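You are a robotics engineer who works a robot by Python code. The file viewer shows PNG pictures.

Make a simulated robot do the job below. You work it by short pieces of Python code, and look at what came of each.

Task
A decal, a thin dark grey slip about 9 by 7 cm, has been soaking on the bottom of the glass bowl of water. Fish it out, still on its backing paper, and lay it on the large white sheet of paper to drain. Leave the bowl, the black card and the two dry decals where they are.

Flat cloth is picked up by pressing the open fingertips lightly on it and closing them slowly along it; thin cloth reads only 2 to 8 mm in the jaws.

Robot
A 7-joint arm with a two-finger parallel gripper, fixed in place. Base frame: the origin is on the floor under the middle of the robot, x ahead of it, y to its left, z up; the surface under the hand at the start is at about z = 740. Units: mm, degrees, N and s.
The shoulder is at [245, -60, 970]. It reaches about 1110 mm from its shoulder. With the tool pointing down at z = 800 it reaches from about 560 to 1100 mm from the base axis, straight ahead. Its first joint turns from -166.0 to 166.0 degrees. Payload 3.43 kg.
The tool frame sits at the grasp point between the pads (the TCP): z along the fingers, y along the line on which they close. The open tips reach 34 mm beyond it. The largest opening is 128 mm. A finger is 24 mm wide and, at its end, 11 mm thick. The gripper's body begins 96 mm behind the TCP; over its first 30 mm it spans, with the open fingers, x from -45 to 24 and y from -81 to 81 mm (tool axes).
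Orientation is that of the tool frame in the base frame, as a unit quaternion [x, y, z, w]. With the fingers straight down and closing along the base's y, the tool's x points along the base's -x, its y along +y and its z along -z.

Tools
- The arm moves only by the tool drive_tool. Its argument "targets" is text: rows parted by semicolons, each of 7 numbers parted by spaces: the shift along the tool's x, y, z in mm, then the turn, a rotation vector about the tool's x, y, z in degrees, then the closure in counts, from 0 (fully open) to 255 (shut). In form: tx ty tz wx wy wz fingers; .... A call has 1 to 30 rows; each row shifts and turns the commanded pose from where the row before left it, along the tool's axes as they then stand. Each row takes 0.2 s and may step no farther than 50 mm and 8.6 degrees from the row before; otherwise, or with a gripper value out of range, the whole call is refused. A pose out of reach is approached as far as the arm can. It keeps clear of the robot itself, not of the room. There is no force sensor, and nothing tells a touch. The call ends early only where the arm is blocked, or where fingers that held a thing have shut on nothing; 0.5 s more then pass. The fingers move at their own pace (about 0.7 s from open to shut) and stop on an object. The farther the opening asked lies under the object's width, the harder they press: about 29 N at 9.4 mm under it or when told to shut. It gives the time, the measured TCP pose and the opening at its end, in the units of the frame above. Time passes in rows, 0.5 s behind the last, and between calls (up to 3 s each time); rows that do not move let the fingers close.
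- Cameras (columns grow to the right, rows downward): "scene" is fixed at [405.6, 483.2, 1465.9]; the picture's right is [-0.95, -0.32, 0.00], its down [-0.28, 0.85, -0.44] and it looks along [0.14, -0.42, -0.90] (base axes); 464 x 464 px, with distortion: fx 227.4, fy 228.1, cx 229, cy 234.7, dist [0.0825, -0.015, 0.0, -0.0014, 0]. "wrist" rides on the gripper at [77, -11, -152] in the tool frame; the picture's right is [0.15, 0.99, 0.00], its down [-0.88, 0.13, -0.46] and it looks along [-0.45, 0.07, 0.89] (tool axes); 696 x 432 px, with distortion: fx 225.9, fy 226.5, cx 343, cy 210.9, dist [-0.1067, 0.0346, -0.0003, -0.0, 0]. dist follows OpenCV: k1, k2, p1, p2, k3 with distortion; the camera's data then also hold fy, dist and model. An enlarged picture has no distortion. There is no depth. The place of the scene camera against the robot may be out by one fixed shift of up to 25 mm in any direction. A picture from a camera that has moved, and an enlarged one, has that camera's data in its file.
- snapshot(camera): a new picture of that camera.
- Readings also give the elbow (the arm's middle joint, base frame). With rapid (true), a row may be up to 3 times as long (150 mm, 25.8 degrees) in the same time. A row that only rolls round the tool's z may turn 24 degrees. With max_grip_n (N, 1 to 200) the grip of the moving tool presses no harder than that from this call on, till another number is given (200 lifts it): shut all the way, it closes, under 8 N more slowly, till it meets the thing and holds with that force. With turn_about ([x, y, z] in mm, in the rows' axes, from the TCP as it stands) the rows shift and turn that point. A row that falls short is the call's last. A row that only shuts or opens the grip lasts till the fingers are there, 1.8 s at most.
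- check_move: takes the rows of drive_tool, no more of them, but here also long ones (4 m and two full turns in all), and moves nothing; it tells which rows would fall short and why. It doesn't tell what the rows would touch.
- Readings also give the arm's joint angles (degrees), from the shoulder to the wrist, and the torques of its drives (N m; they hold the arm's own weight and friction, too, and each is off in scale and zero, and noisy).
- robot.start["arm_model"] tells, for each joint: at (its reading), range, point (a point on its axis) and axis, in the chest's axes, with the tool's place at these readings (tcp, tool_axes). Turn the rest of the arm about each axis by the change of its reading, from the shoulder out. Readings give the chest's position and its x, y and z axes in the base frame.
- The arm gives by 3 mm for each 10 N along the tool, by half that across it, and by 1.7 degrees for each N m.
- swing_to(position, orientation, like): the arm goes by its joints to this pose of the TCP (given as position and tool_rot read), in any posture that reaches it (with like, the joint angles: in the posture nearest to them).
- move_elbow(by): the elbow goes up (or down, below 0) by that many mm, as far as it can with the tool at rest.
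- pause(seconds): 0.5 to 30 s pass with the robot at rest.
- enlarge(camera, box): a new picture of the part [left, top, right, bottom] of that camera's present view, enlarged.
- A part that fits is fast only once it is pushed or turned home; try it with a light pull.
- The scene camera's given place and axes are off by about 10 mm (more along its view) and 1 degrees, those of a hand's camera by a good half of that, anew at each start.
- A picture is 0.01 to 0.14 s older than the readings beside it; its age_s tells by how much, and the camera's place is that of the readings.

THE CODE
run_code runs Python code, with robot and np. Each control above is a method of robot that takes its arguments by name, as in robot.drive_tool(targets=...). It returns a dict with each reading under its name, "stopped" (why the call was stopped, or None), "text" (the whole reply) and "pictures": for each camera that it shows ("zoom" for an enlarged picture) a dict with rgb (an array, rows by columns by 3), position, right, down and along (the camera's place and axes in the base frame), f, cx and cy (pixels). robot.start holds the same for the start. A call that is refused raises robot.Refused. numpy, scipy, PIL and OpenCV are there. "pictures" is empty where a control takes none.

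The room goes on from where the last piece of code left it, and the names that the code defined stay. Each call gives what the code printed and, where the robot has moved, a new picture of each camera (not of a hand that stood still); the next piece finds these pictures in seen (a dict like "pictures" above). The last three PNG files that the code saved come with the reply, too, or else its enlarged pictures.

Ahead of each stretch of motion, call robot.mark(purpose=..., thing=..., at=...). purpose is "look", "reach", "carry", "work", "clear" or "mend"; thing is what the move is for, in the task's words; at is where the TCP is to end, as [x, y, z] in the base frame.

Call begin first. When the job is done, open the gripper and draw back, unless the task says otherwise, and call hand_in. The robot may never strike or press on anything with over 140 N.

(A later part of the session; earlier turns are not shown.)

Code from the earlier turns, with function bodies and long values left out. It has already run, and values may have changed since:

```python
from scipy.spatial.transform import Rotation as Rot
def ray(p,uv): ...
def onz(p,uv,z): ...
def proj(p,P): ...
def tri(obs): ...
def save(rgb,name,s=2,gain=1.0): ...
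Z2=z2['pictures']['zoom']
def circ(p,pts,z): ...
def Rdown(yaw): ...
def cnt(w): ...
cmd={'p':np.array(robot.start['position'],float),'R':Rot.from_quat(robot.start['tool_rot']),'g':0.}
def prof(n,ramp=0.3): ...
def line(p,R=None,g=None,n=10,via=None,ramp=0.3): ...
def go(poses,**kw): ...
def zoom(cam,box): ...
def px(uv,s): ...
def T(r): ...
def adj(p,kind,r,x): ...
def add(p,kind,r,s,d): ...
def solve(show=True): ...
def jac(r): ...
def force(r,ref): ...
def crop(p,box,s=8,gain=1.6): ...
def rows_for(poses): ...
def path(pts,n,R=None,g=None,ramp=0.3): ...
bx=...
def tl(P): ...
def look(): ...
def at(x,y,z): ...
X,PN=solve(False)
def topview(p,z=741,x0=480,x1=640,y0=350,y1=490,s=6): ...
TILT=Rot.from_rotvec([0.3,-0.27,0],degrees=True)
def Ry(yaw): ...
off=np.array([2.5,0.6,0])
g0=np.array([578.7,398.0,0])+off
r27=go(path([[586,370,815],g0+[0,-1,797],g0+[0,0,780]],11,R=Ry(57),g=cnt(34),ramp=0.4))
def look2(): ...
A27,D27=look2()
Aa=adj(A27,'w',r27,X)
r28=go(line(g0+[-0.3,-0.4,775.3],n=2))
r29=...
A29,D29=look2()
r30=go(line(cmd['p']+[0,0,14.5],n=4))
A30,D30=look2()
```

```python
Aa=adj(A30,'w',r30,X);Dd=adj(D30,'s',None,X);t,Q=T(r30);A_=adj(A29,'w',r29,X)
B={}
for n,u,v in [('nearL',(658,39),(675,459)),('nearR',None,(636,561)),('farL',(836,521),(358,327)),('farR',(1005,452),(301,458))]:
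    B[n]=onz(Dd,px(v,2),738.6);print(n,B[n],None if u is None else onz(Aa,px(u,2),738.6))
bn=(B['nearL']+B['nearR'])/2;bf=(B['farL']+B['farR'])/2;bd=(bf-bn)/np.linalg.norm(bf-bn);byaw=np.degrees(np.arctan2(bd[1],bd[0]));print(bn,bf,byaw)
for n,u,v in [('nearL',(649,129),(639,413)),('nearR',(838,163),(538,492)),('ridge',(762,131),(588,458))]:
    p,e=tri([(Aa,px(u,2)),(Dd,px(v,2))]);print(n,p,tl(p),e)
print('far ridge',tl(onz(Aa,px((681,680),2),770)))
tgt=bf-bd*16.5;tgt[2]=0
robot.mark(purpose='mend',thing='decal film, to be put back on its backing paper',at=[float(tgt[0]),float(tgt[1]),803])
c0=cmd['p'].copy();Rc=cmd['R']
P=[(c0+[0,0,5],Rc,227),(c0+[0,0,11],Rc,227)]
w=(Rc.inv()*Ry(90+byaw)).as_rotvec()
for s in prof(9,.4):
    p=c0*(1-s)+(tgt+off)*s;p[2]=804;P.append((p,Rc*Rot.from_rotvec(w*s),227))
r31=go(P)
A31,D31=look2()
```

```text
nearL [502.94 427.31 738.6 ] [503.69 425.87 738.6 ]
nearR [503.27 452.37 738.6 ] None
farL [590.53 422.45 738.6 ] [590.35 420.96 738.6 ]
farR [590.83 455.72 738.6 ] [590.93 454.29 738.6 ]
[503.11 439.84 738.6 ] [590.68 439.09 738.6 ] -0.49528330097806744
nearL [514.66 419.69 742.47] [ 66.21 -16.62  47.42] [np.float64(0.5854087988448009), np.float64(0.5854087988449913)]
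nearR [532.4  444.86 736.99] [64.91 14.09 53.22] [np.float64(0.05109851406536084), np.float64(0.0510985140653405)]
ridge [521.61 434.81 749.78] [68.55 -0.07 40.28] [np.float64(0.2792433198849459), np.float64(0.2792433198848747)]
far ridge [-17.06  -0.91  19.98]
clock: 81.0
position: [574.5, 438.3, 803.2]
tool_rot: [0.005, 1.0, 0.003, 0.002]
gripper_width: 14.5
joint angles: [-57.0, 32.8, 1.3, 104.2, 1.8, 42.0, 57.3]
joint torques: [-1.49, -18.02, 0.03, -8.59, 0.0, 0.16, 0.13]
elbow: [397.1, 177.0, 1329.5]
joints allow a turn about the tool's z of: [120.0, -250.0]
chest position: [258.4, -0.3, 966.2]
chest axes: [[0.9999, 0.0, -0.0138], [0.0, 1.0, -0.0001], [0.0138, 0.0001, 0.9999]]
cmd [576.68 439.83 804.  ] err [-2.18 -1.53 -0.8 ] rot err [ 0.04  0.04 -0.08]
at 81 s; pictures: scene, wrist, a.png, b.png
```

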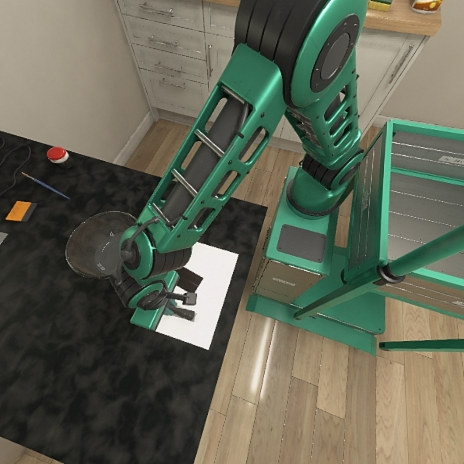

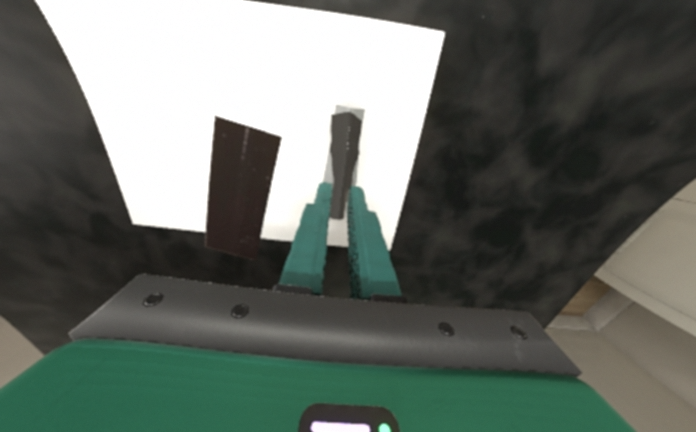

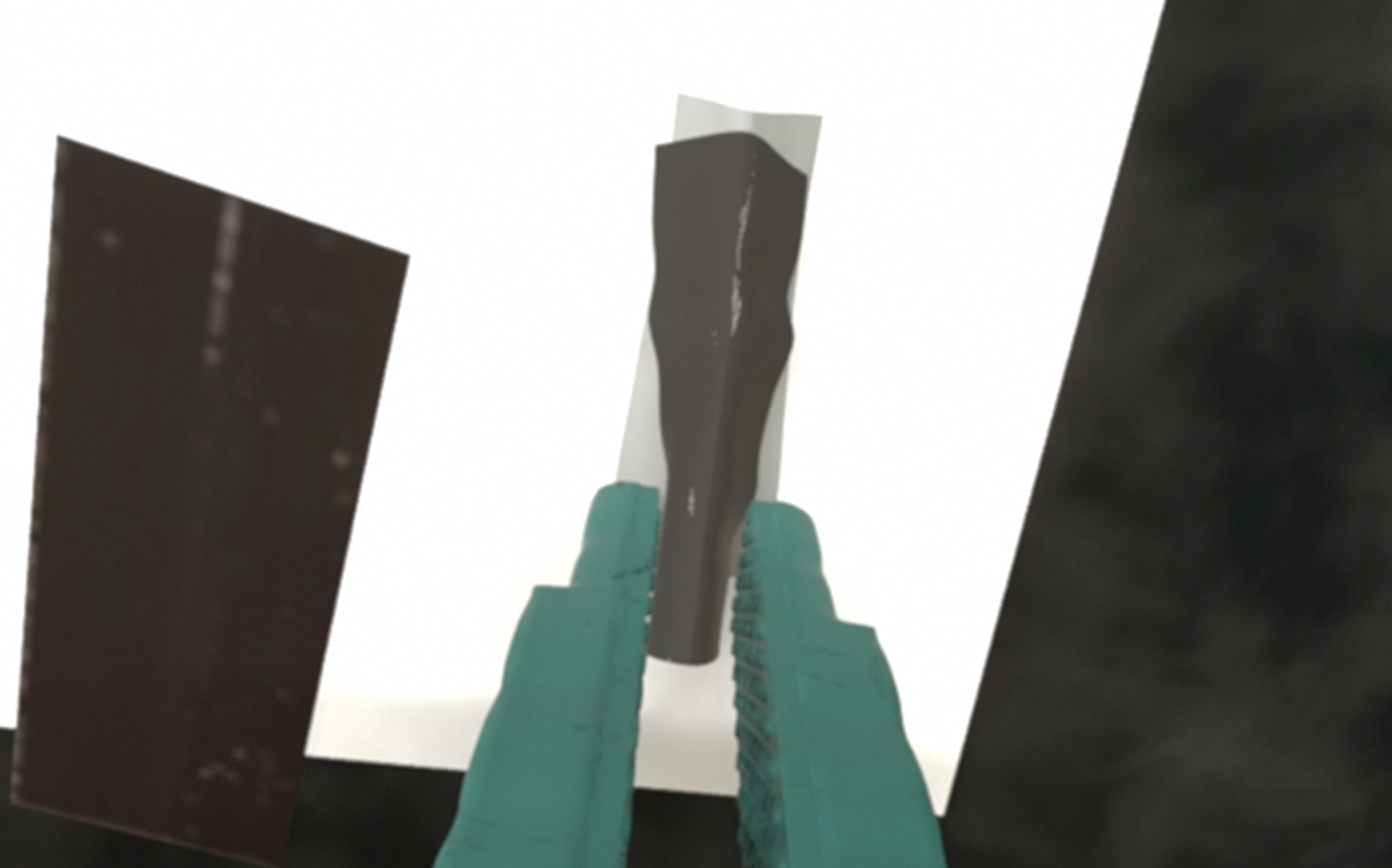

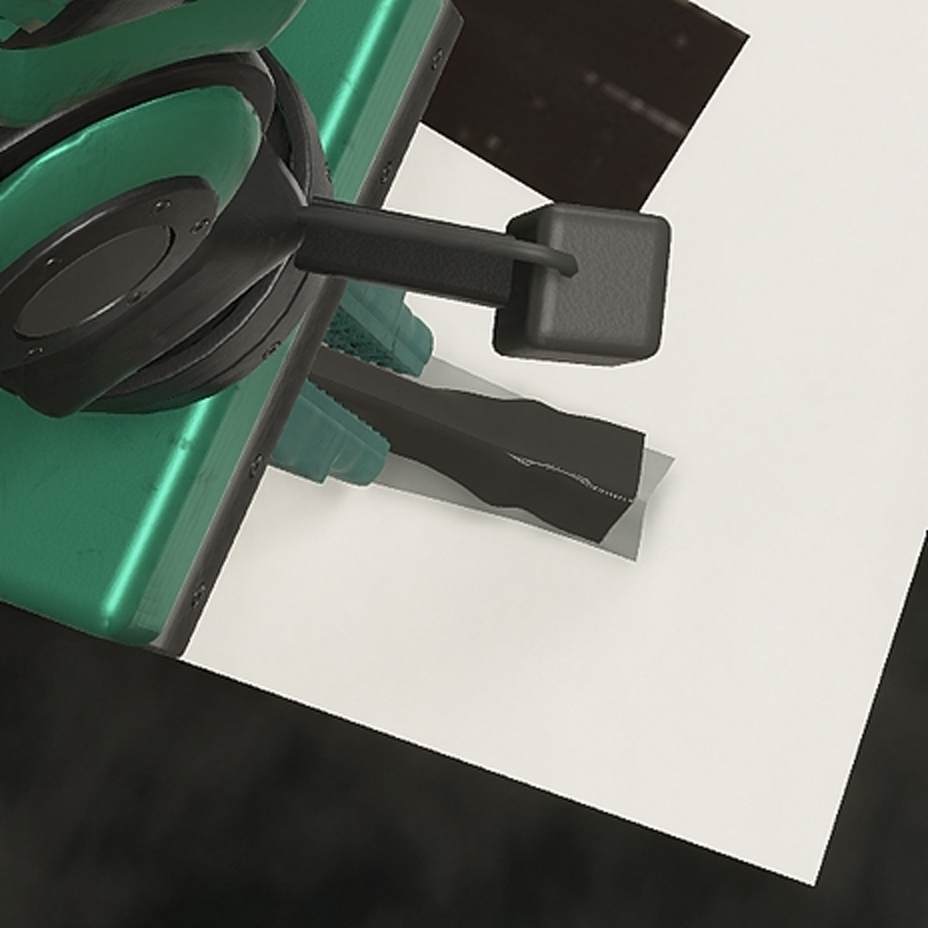

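```python
Aa=adj(A31,'w',r31,X);Dd=adj(D31,'s',None,X);t,Q=T(r31)
print('backing',np.array([tl(onz(Aa,px(u,2),738.6)) for u in [(679,94),(823,116),(616,482),(777,500)]]).T)
for n,u,v in [('nearL',(655,145),(644,433)),('nearR',(807,177),(599,542)),('ridge',(745,131),(634,500))]:
    p,e=tri([(Aa,px(u,2)),(Dd,px(v,2))]);print(n,p,tl(p),e)
print('pads',[tl(onz(Aa,px(u,2),769.2)) for u in [(658,488),(752,501)]])
robot.mark(purpose='mend',thing='decal film, to be put back on its backing paper',at=[574,439,785])
r32=go(line([cmd['p'][0],cmd['p'][1],785],n=6))
A32,D32=look2()
```

```text
backing [[ 71.78  71.84   0.44   1.01]
 [-12.81  12.32 -16.48  16.15]
 [ 64.24  64.39  64.5   64.69]]
nearL [511.31 423.97 744.04] [ 63.28 -15.31  58.81] [np.float64(0.5436993311279883), np.float64(0.5436993311280919)]
nearR [513.45 450.9  737.37] [61.44 11.6  65.66] [np.float64(0.2824760343342687), np.float64(0.28247603433424573)]
ridge [507.56 439.09 743.4 ] [67.18 -0.24 59.53] [np.float64(0.911254838263027), np.float64(0.9112548382630018)]
pads [array([11.44, -8.18, 33.91]), array([11.28,  8.18, 34.01])]
clock: 82.4
position: [574.0, 438.7, 785.9]
tool_rot: [0.005, 1.0, 0.003, 0.002]
gripper_width: 14.5
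joint angles: [-56.9, 34.4, 1.4, 104.6, 1.9, 40.0, 57.4]
joint torques: [-1.57, -18.27, 0.28, -8.47, -0.07, 0.07, 0.14]
elbow: [403.0, 186.0, 1326.5]
joints allow a turn about the tool's z of: [120.0, -250.0]
chest position: [258.4, -0.3, 966.2]
chest axes: [[0.9999, 0.0, -0.0138], [0.0, 1.0, -0.0001], [0.0138, 0.0001, 0.9999]]
cmd [576.68 439.83 785.  ] err [-2.68 -1.13  0.9 ] rot err [ 0.04  0.04 -0.08]
at 83 s; pictures: scene, wrist, a.png, b.png
```

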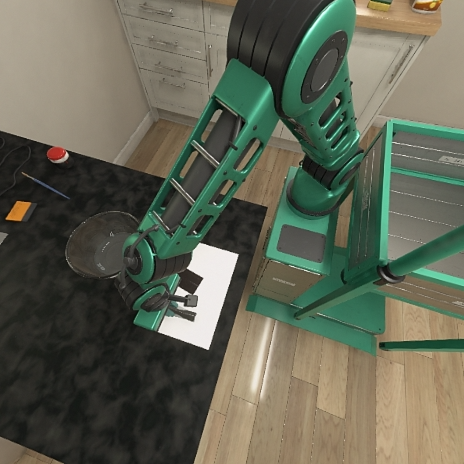

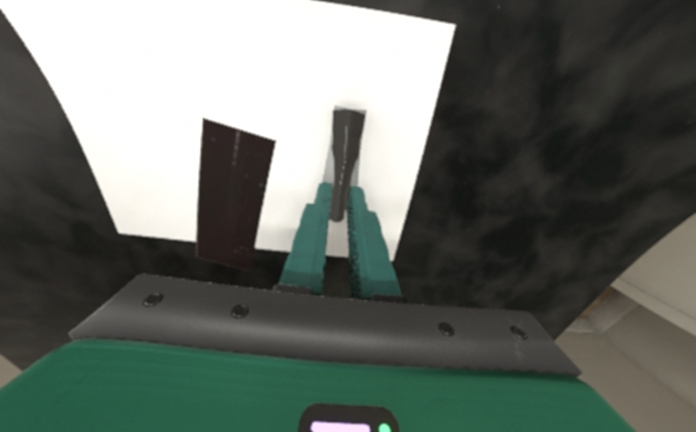

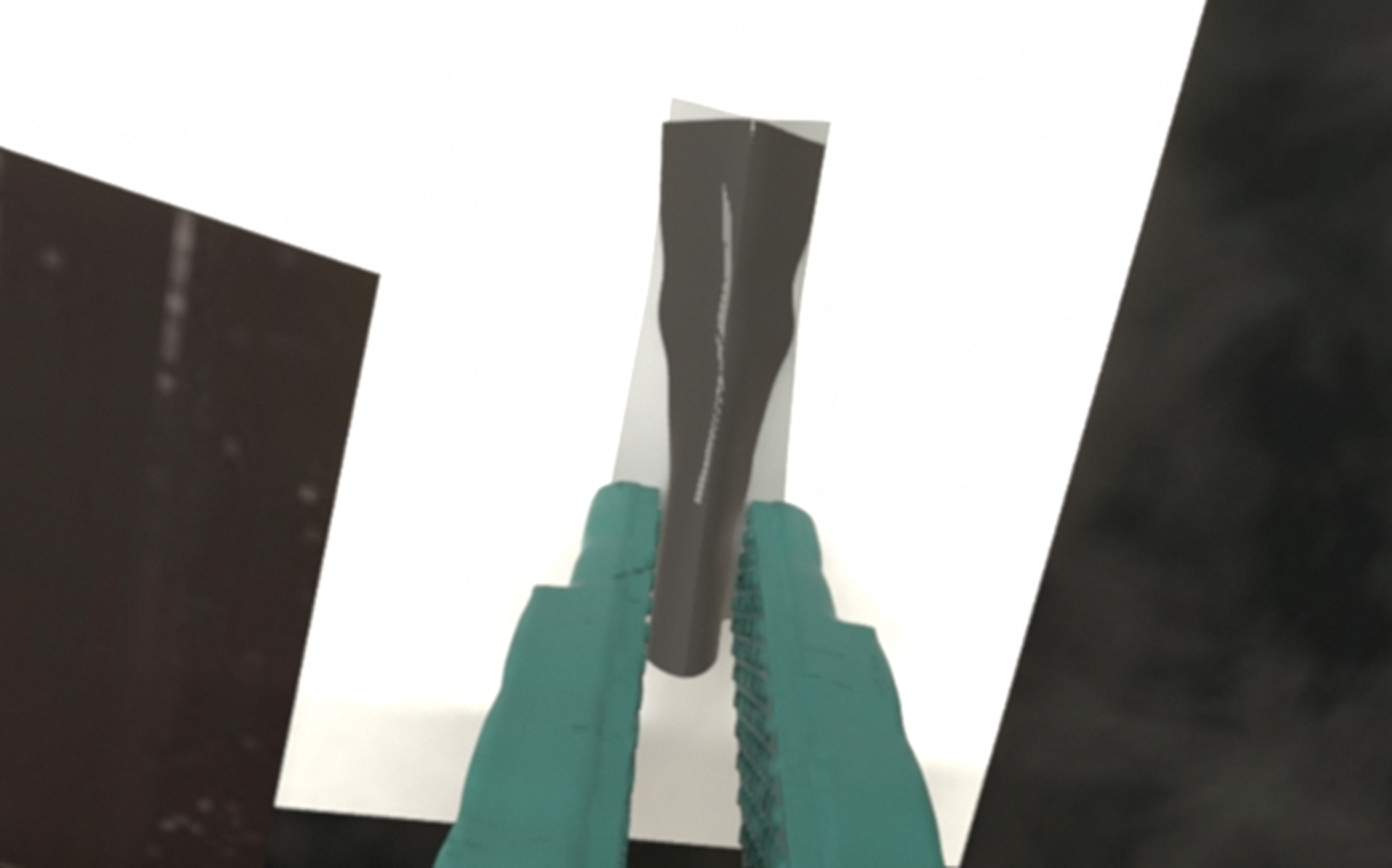

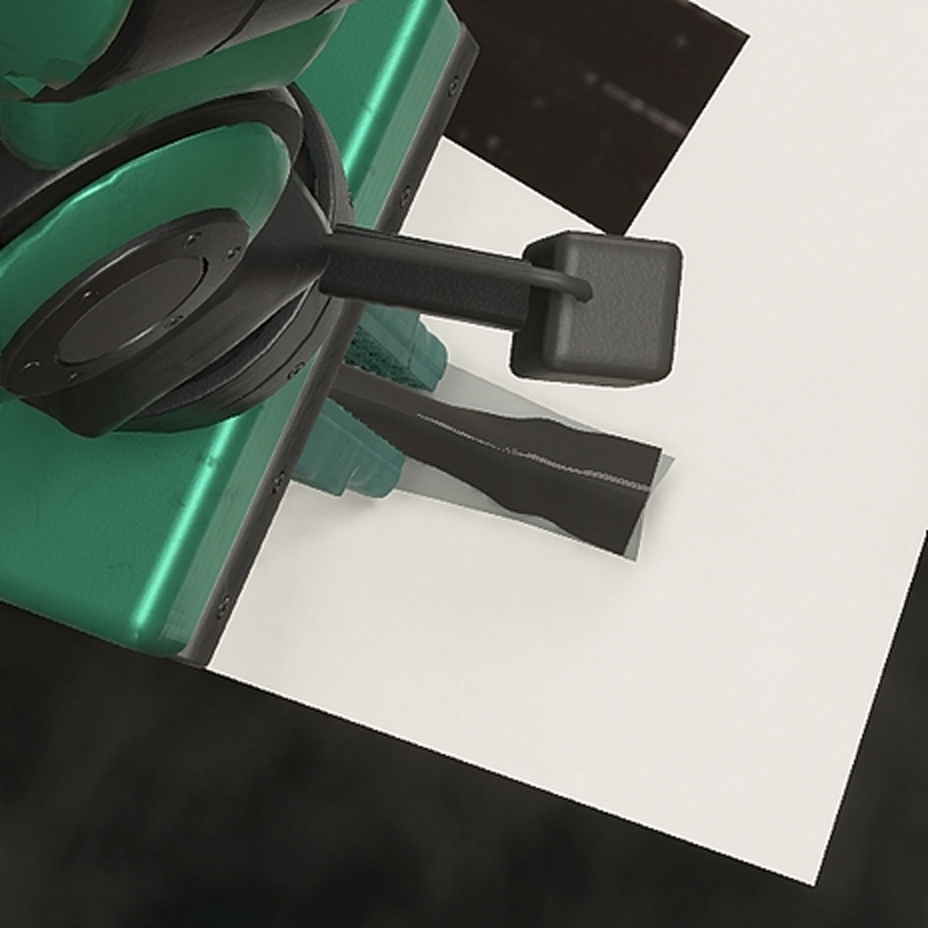

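```python
c0=cmd['p'].copy();Rc=cmd['R']
robot.mark(purpose='mend',thing='decal film, let down on its backing paper',at=[574,439,780])
r33=go([(np.array([c0[0]-.3,c0[1],z]),Rc,g) for z,g in [(783,227),(782,219),(781.5,211),(780.5,203),(779.5,195)]])
A33,D33=look2()
```

```text
clock: 83.9
position: [573.3, 438.7, 778.4]
tool_rot: [0.005, 1.0, 0.003, 0.001]
gripper_width: 30.3
joint angles: [-56.8, 34.9, 1.5, 104.9, 1.8, 39.3, 57.5]
joint torques: [-1.23, -18.29, -0.09, -7.72, -0.05, 0.04, 0.05]
elbow: [404.7, 186.7, 1320.2]
joints allow a turn about the tool's z of: [120.0, -250.0]
chest position: [258.4, -0.3, 966.2]
chest axes: [[0.9999, 0.0, -0.0138], [0.0, 1.0, -0.0001], [0.0138, 0.0001, 0.9999]]
cmd [576.38 439.83 779.5 ] err [-3.08 -1.13 -1.1 ] rot err [ 0.04  0.15 -0.08]
at 84 s; pictures: scene, wrist, a.png, b.png
```

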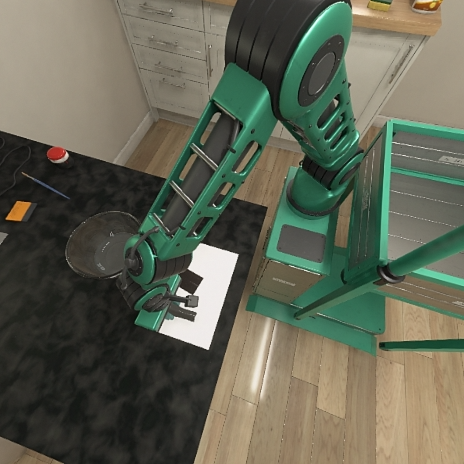

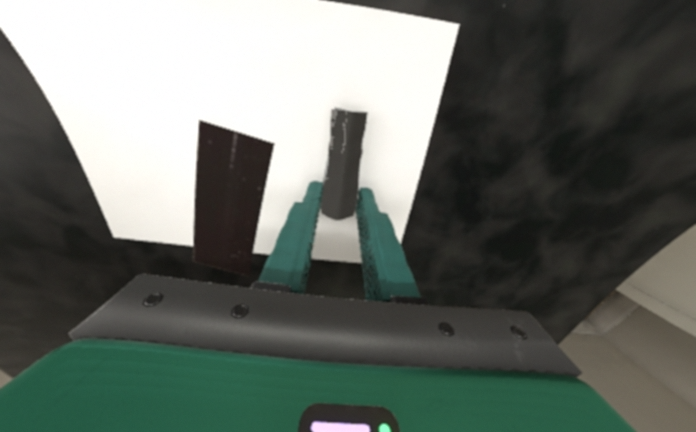

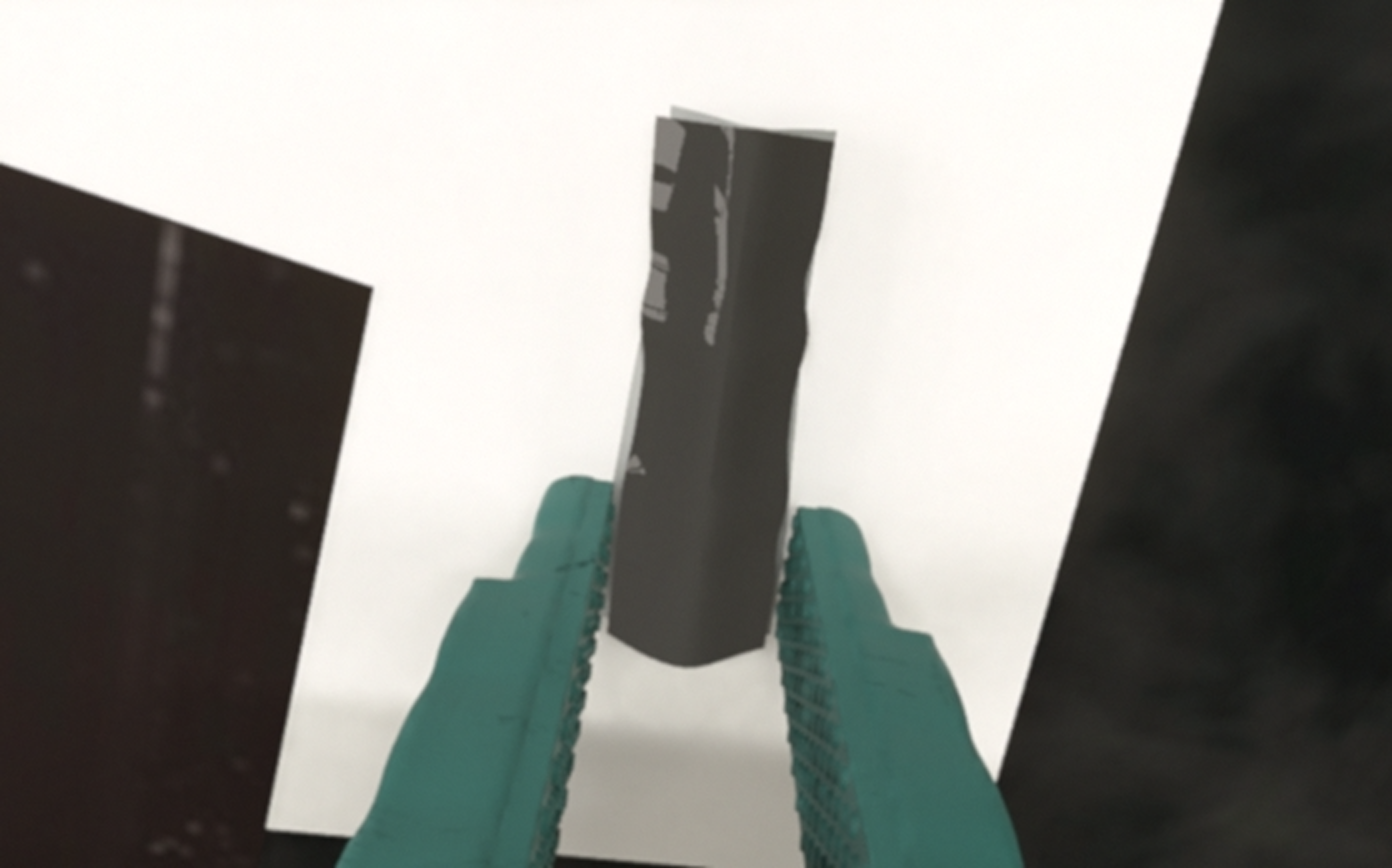

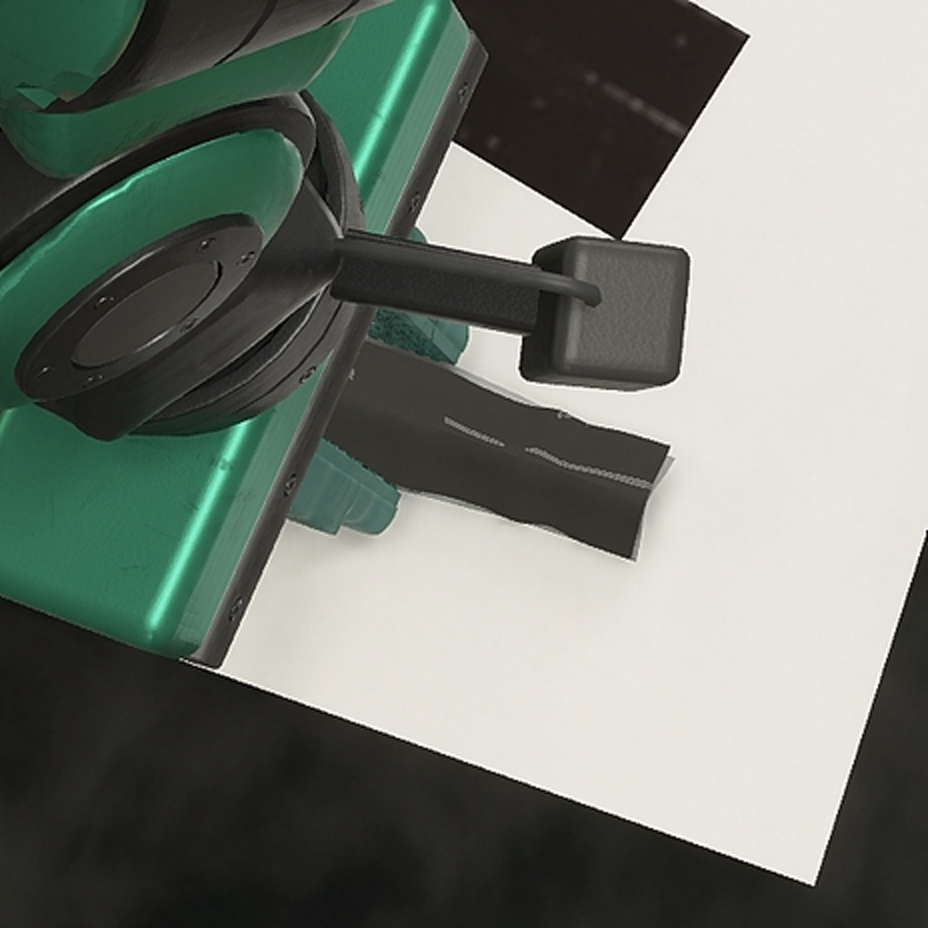

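```python
robot.mark(purpose='clear',thing='decal on its backing paper, on the large white sheet',at=[573,439,779])
r34=go([(cmd['p'],Rc,g) for g in [187,177]])
A34,D34=look2()
```

```text
clock: 84.7
position: [573.4, 438.2, 778.7]
tool_rot: [0.005, 1.0, 0.005, 0.001]
gripper_width: 39.4
joint angles: [-56.7, 34.9, 1.5, 104.9, 1.7, 39.3, 57.4]
joint torques: [-1.43, -18.62, 0.11, -8.03, -0.01, 0.1, 0.07]
elbow: [407.4, 188.5, 1320.5]
joints allow a turn about the tool's z of: [120.0, -250.0]
chest position: [258.4, -0.3, 966.3]
chest axes: [[0.9999, 0.0, -0.0137], [0.0, 1.0, 0.0], [0.0137, 0.0, 0.9999]]
cmd [576.38 439.83 779.5 ] err [-2.98 -1.63 -0.8 ] rot err [ 0.27  0.15 -0.08]
at 85 s; pictures: scene, wrist, a.png, b.png
```

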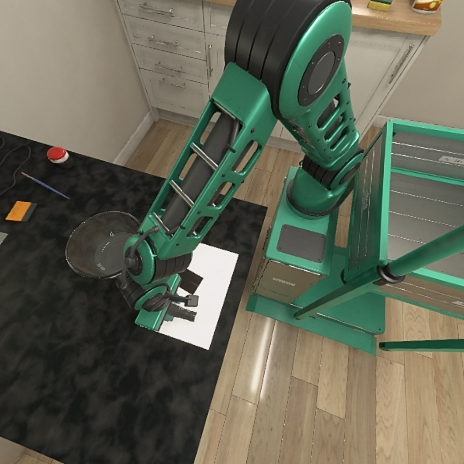

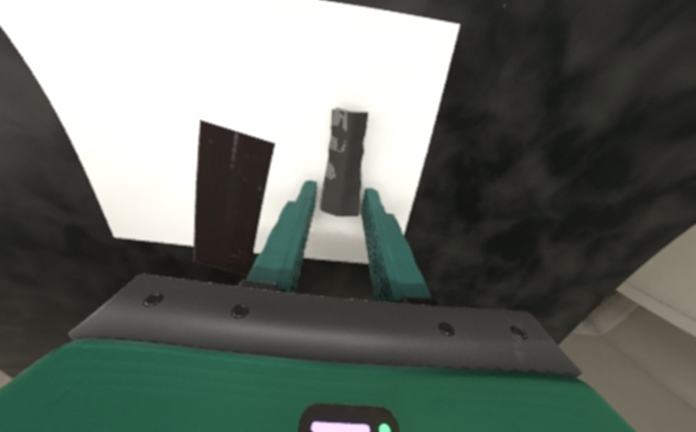

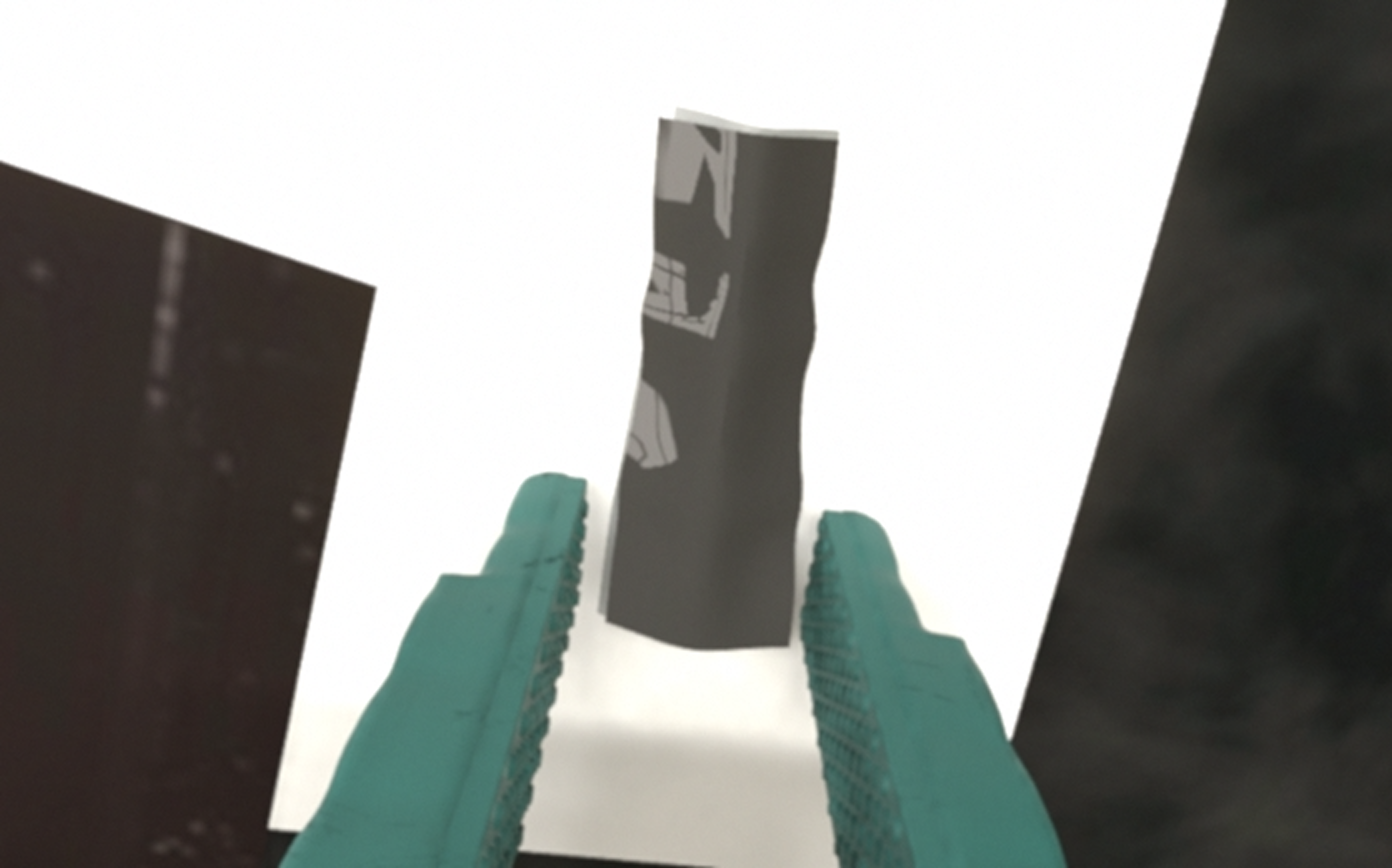

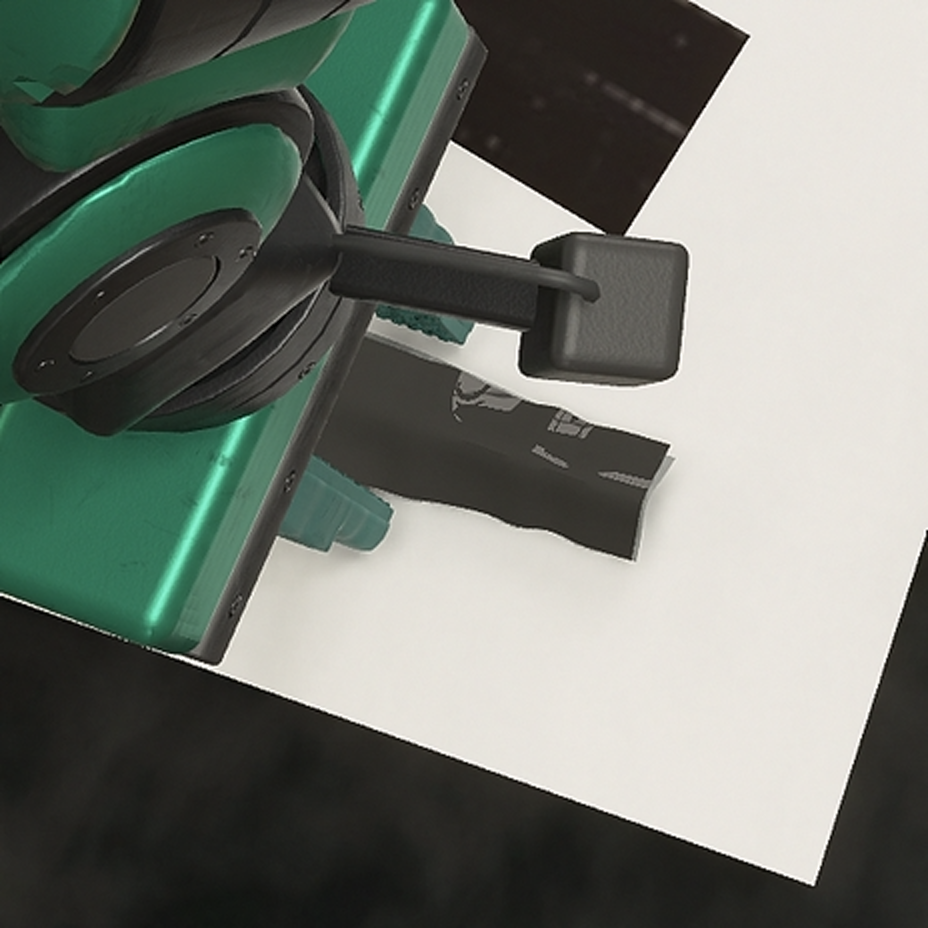

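```python
robot.mark(purpose='clear',thing='decal on its backing paper, on the large white sheet',at=[581,439,779])
r35=go(line(cmd['p']+[7,0.5,0],n=3))
A35,D35=look2()
```

```text
clock: 85.6
position: [580.6, 438.6, 779.2]
tool_rot: [0.005, 1.0, 0.004, 0.001]
gripper_width: 39.4
joint angles: [-56.3, 35.3, 1.3, 104.0, 1.6, 39.7, 56.9]
joint torques: [-1.43, -18.56, -0.18, -8.18, -0.06, 0.13, 0.07]
elbow: [408.1, 187.5, 1319.1]
joints allow a turn about the tool's z of: [130.0, -250.0]
chest position: [258.4, -0.3, 966.3]
chest axes: [[0.9999, 0.0, -0.0137], [0.0, 1.0, 0.0], [0.0137, 0.0, 0.9999]]
cmd [583.38 440.33 779.5 ] err [-2.78 -1.73 -0.3 ] rot err [ 0.16  0.15 -0.08]
at 86 s; pictures: scene, wrist, a.png, b.png
```

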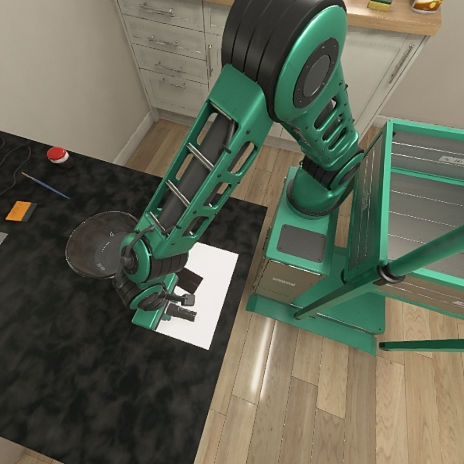

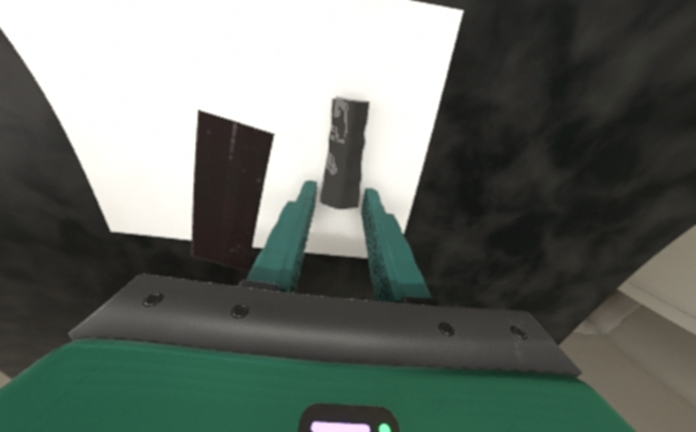

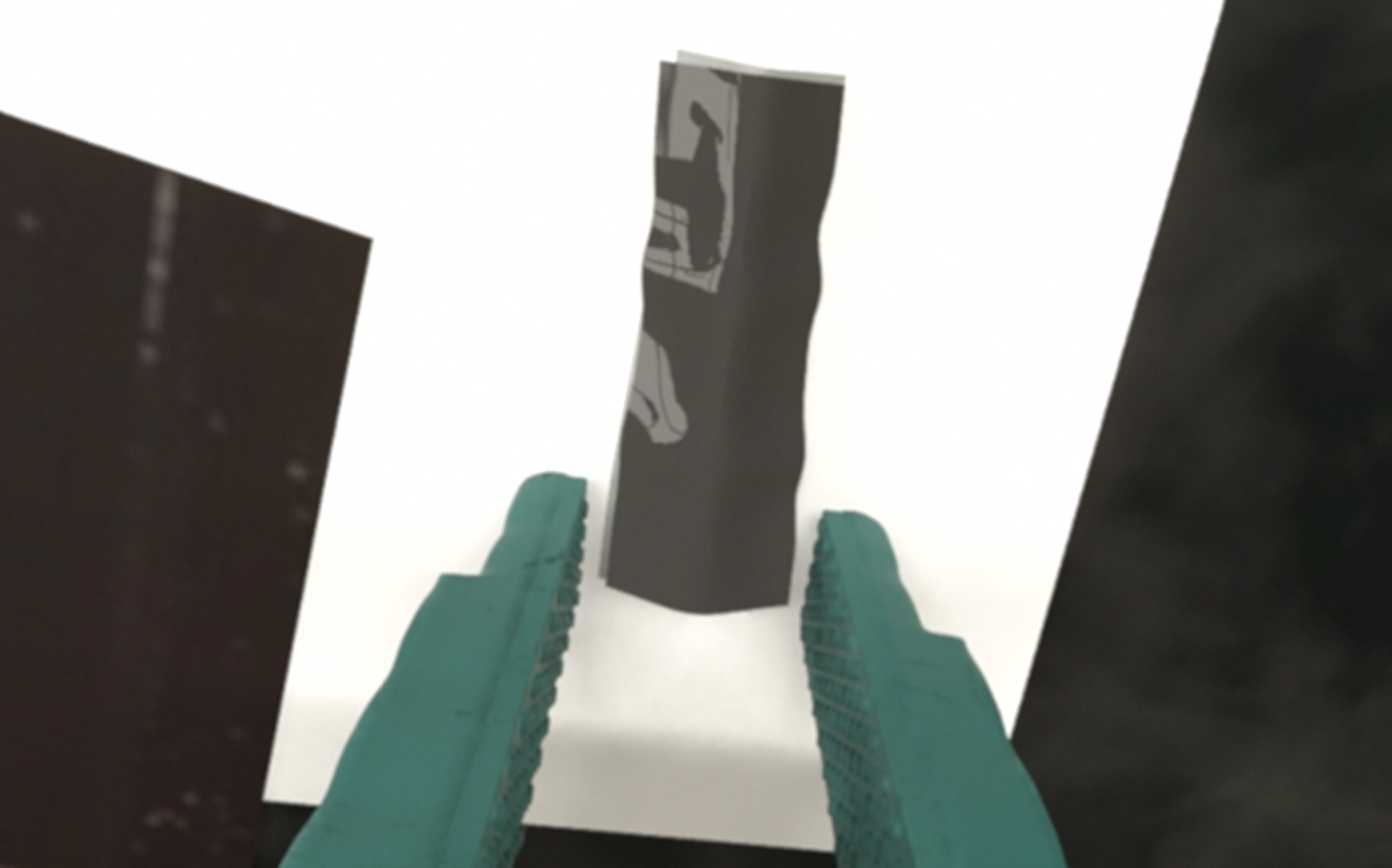

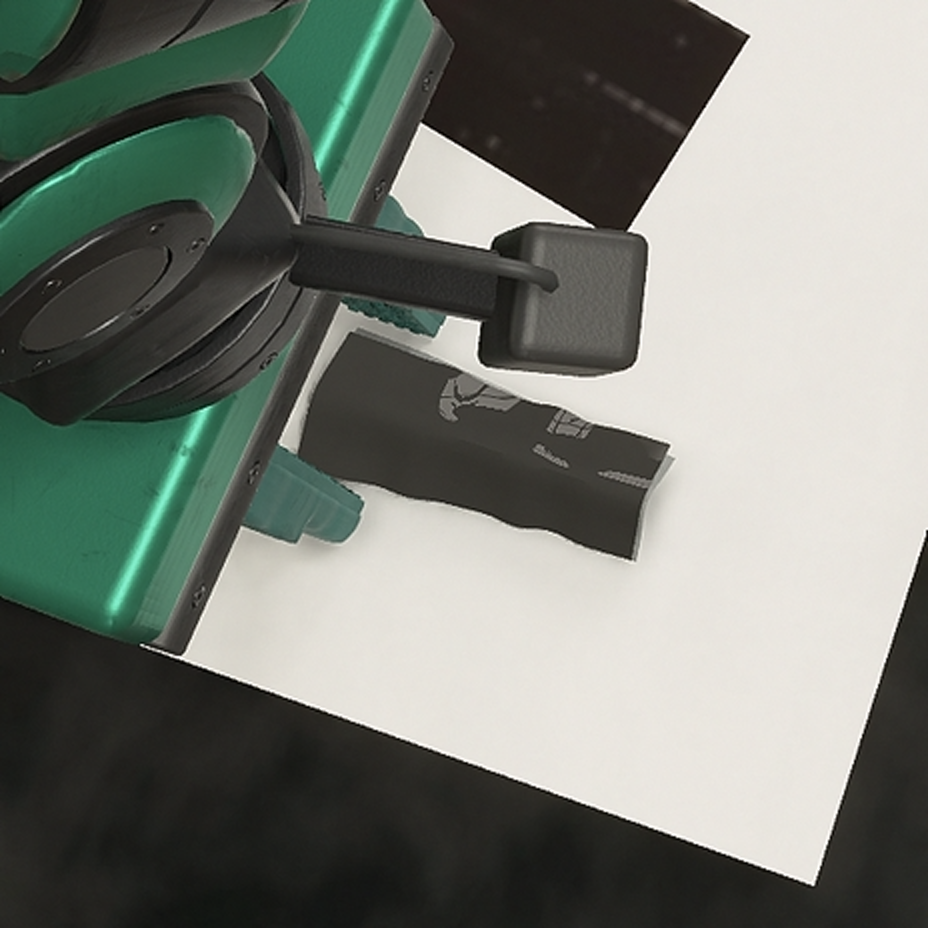

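```python
robot.mark(purpose='clear',thing='decal on its backing paper, on the large white sheet',at=[609,438,779])
r36=go(line(cmd['p']+[28.5,-0.5,0],n=7))
A36,D36=look2()
```

```text
clock: 87.3
position: [610.5, 439.4, 778.0]
tool_rot: [0.005, 1.0, 0.004, 0.001]
gripper_width: 39.4
joint angles: [-55.5, 36.7, -1.1, 101.1, -0.3, 41.2, 55.4]
joint torques: [-1.64, -19.15, -0.3, -8.24, 0.0, 0.06, 0.1]
elbow: [419.5, 192.8, 1311.7]
joints allow a turn about the tool's z of: [130.0, -250.0]
chest position: [258.4, -0.2, 966.2]
chest axes: [[0.9999, 0.0, -0.0138], [0.0, 1.0, -0.0001], [0.0138, 0.0001, 0.9999]]
cmd [611.88 439.83 779.5 ] err [-1.38 -0.43 -1.5 ] rot err [ 0.16  0.15 -0.08]
at 87 s; pictures: scene, wrist, a.png, b.png
```

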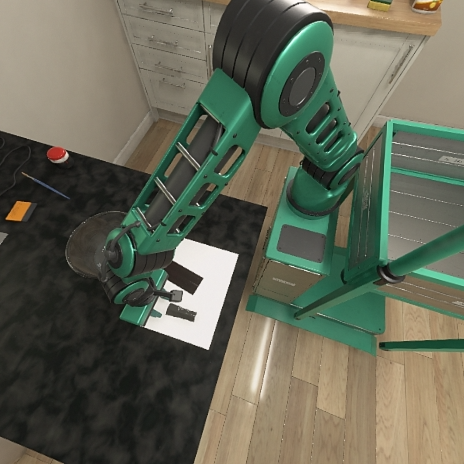

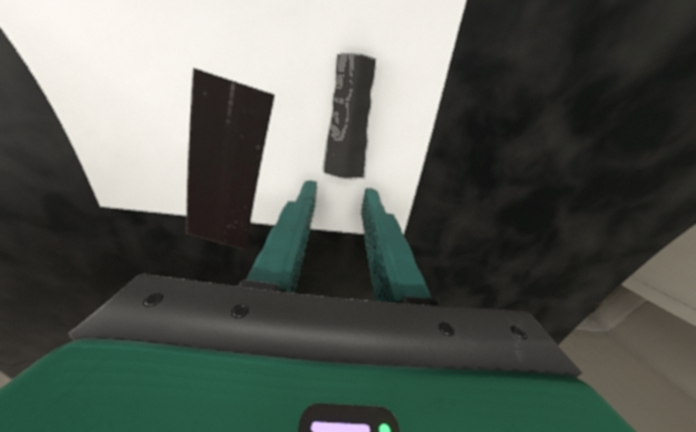

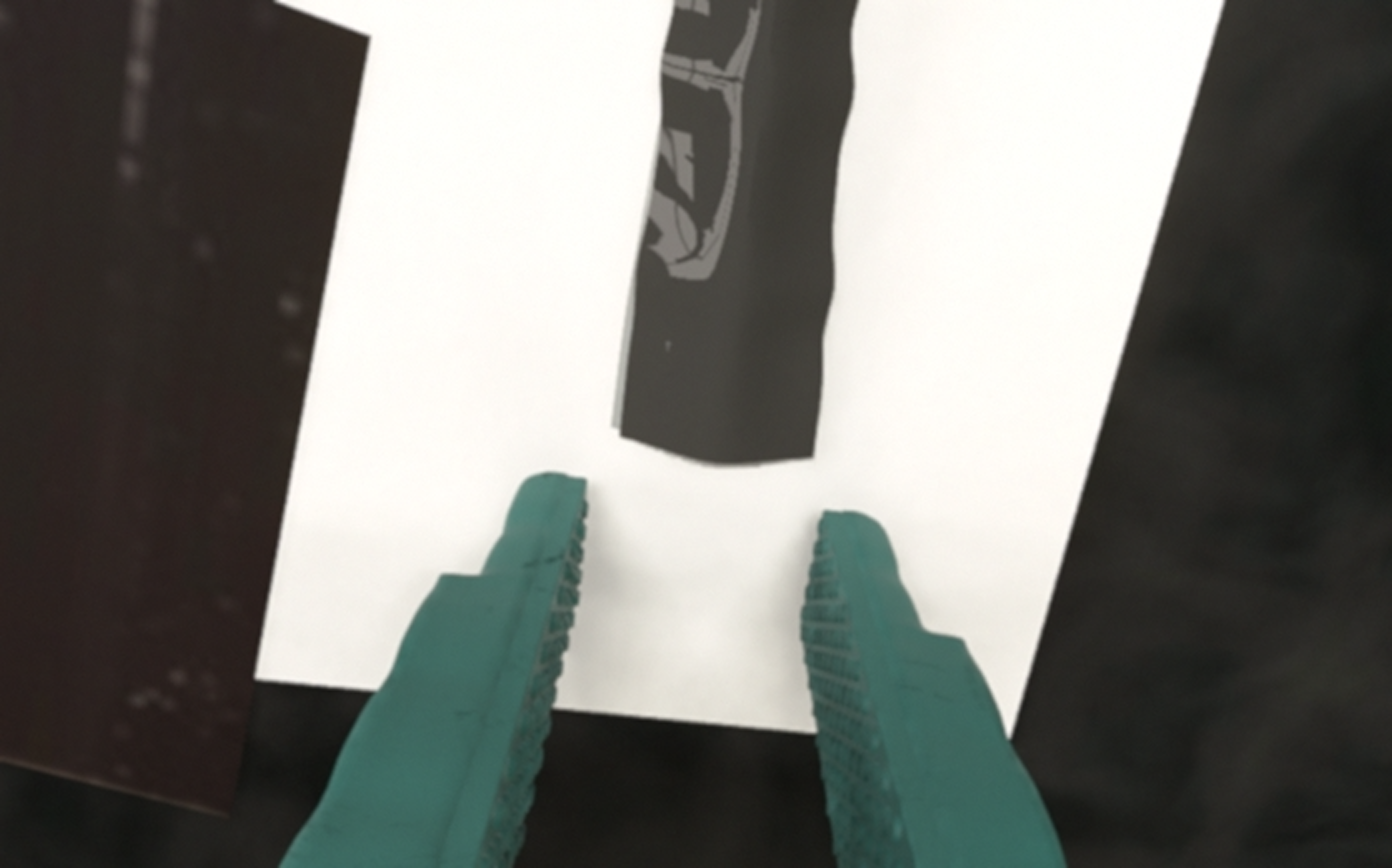

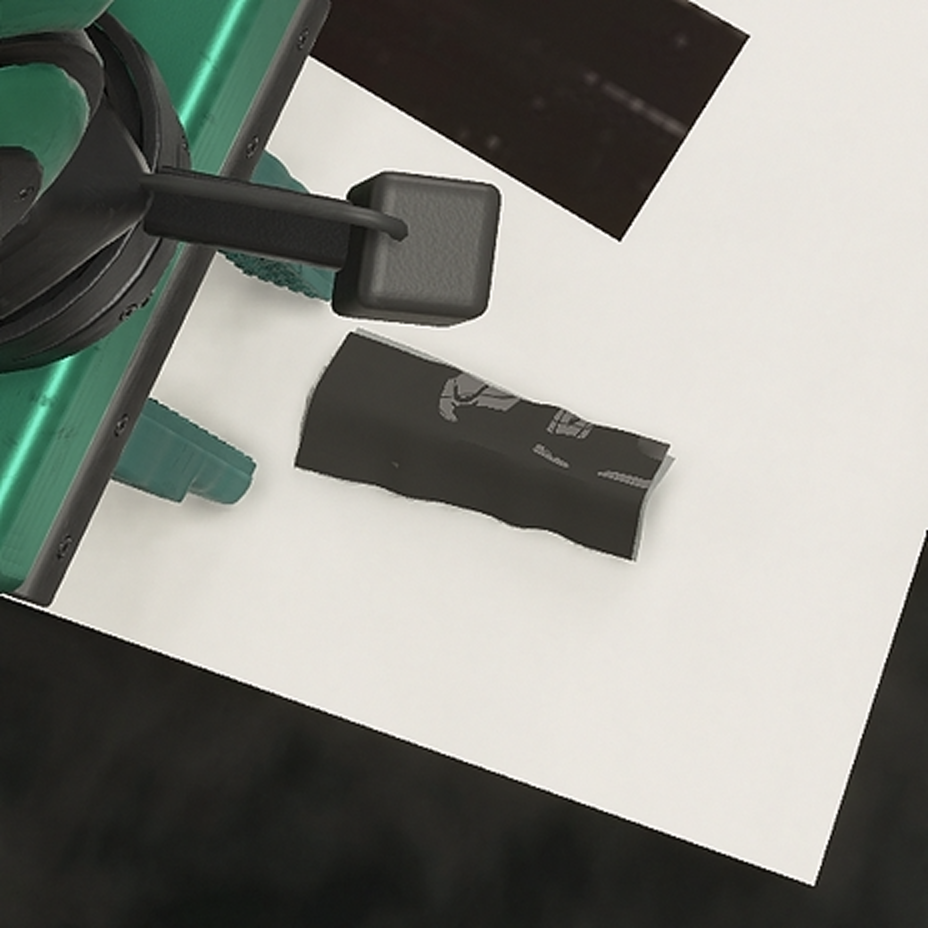

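```python
robot.mark(purpose='clear',thing='decal on its backing paper, on the large white sheet',at=[595,275,855])
P=path([[617,438,800],[615,405,835],[595,275,855]],10,ramp=0.4)
P=[(p,Q_,g) for (p,Q_,_),g in zip(P,[177,170,140,100,60,25,0,0,0,0])]
r37=go(P)
Wc=robot.snapshot(camera='wrist')['pictures']['wrist']
u=proj(adj(Wc,'w',r37,X),[548,440,745])[0];print(u)
bw=[int(u[0]-70),int(u[1]-45),int(u[0]+70),int(u[1]+45)]
A37=zoom('wrist',bw);D37=zoom('scene',bx);save(A37['rgb'],'a.png',2);save(D37['rgb'],'b.png',2)
Z9=zoom('scene',[0,130,260,390]);save(np.hstack([Z2['rgb'],Z9['rgb']]),'c.png',1.5)
```

```text
clock: 89.8
position: [593.3, 273.9, 855.5]
tool_rot: [0.004, 1.0, 0.004, 0.0]
gripper_width: 127.9
joint angles: [-48.6, 17.4, -4.5, 121.9, -1.4, 40.1, 45.7]
joint torques: [-1.37, -12.86, -0.78, -7.95, 0.04, 0.18, 0.02]
elbow: [361.5, 66.6, 1392.5]
joints allow a turn about the tool's z of: [130.0, -220.0]
chest position: [258.4, -0.3, 966.3]
chest axes: [[0.9999, 0.0, -0.0137], [0.0, 1.0, 0.0], [0.0137, 0.0, 0.9999]]
cmd [595. 275. 855.] err [-1.7 -1.1  0.5] rot err [0.16 0.27 0.04]
[486.93 154.32]
at 90 s; pictures: scene, wrist, a.png, b.png, c.png
```

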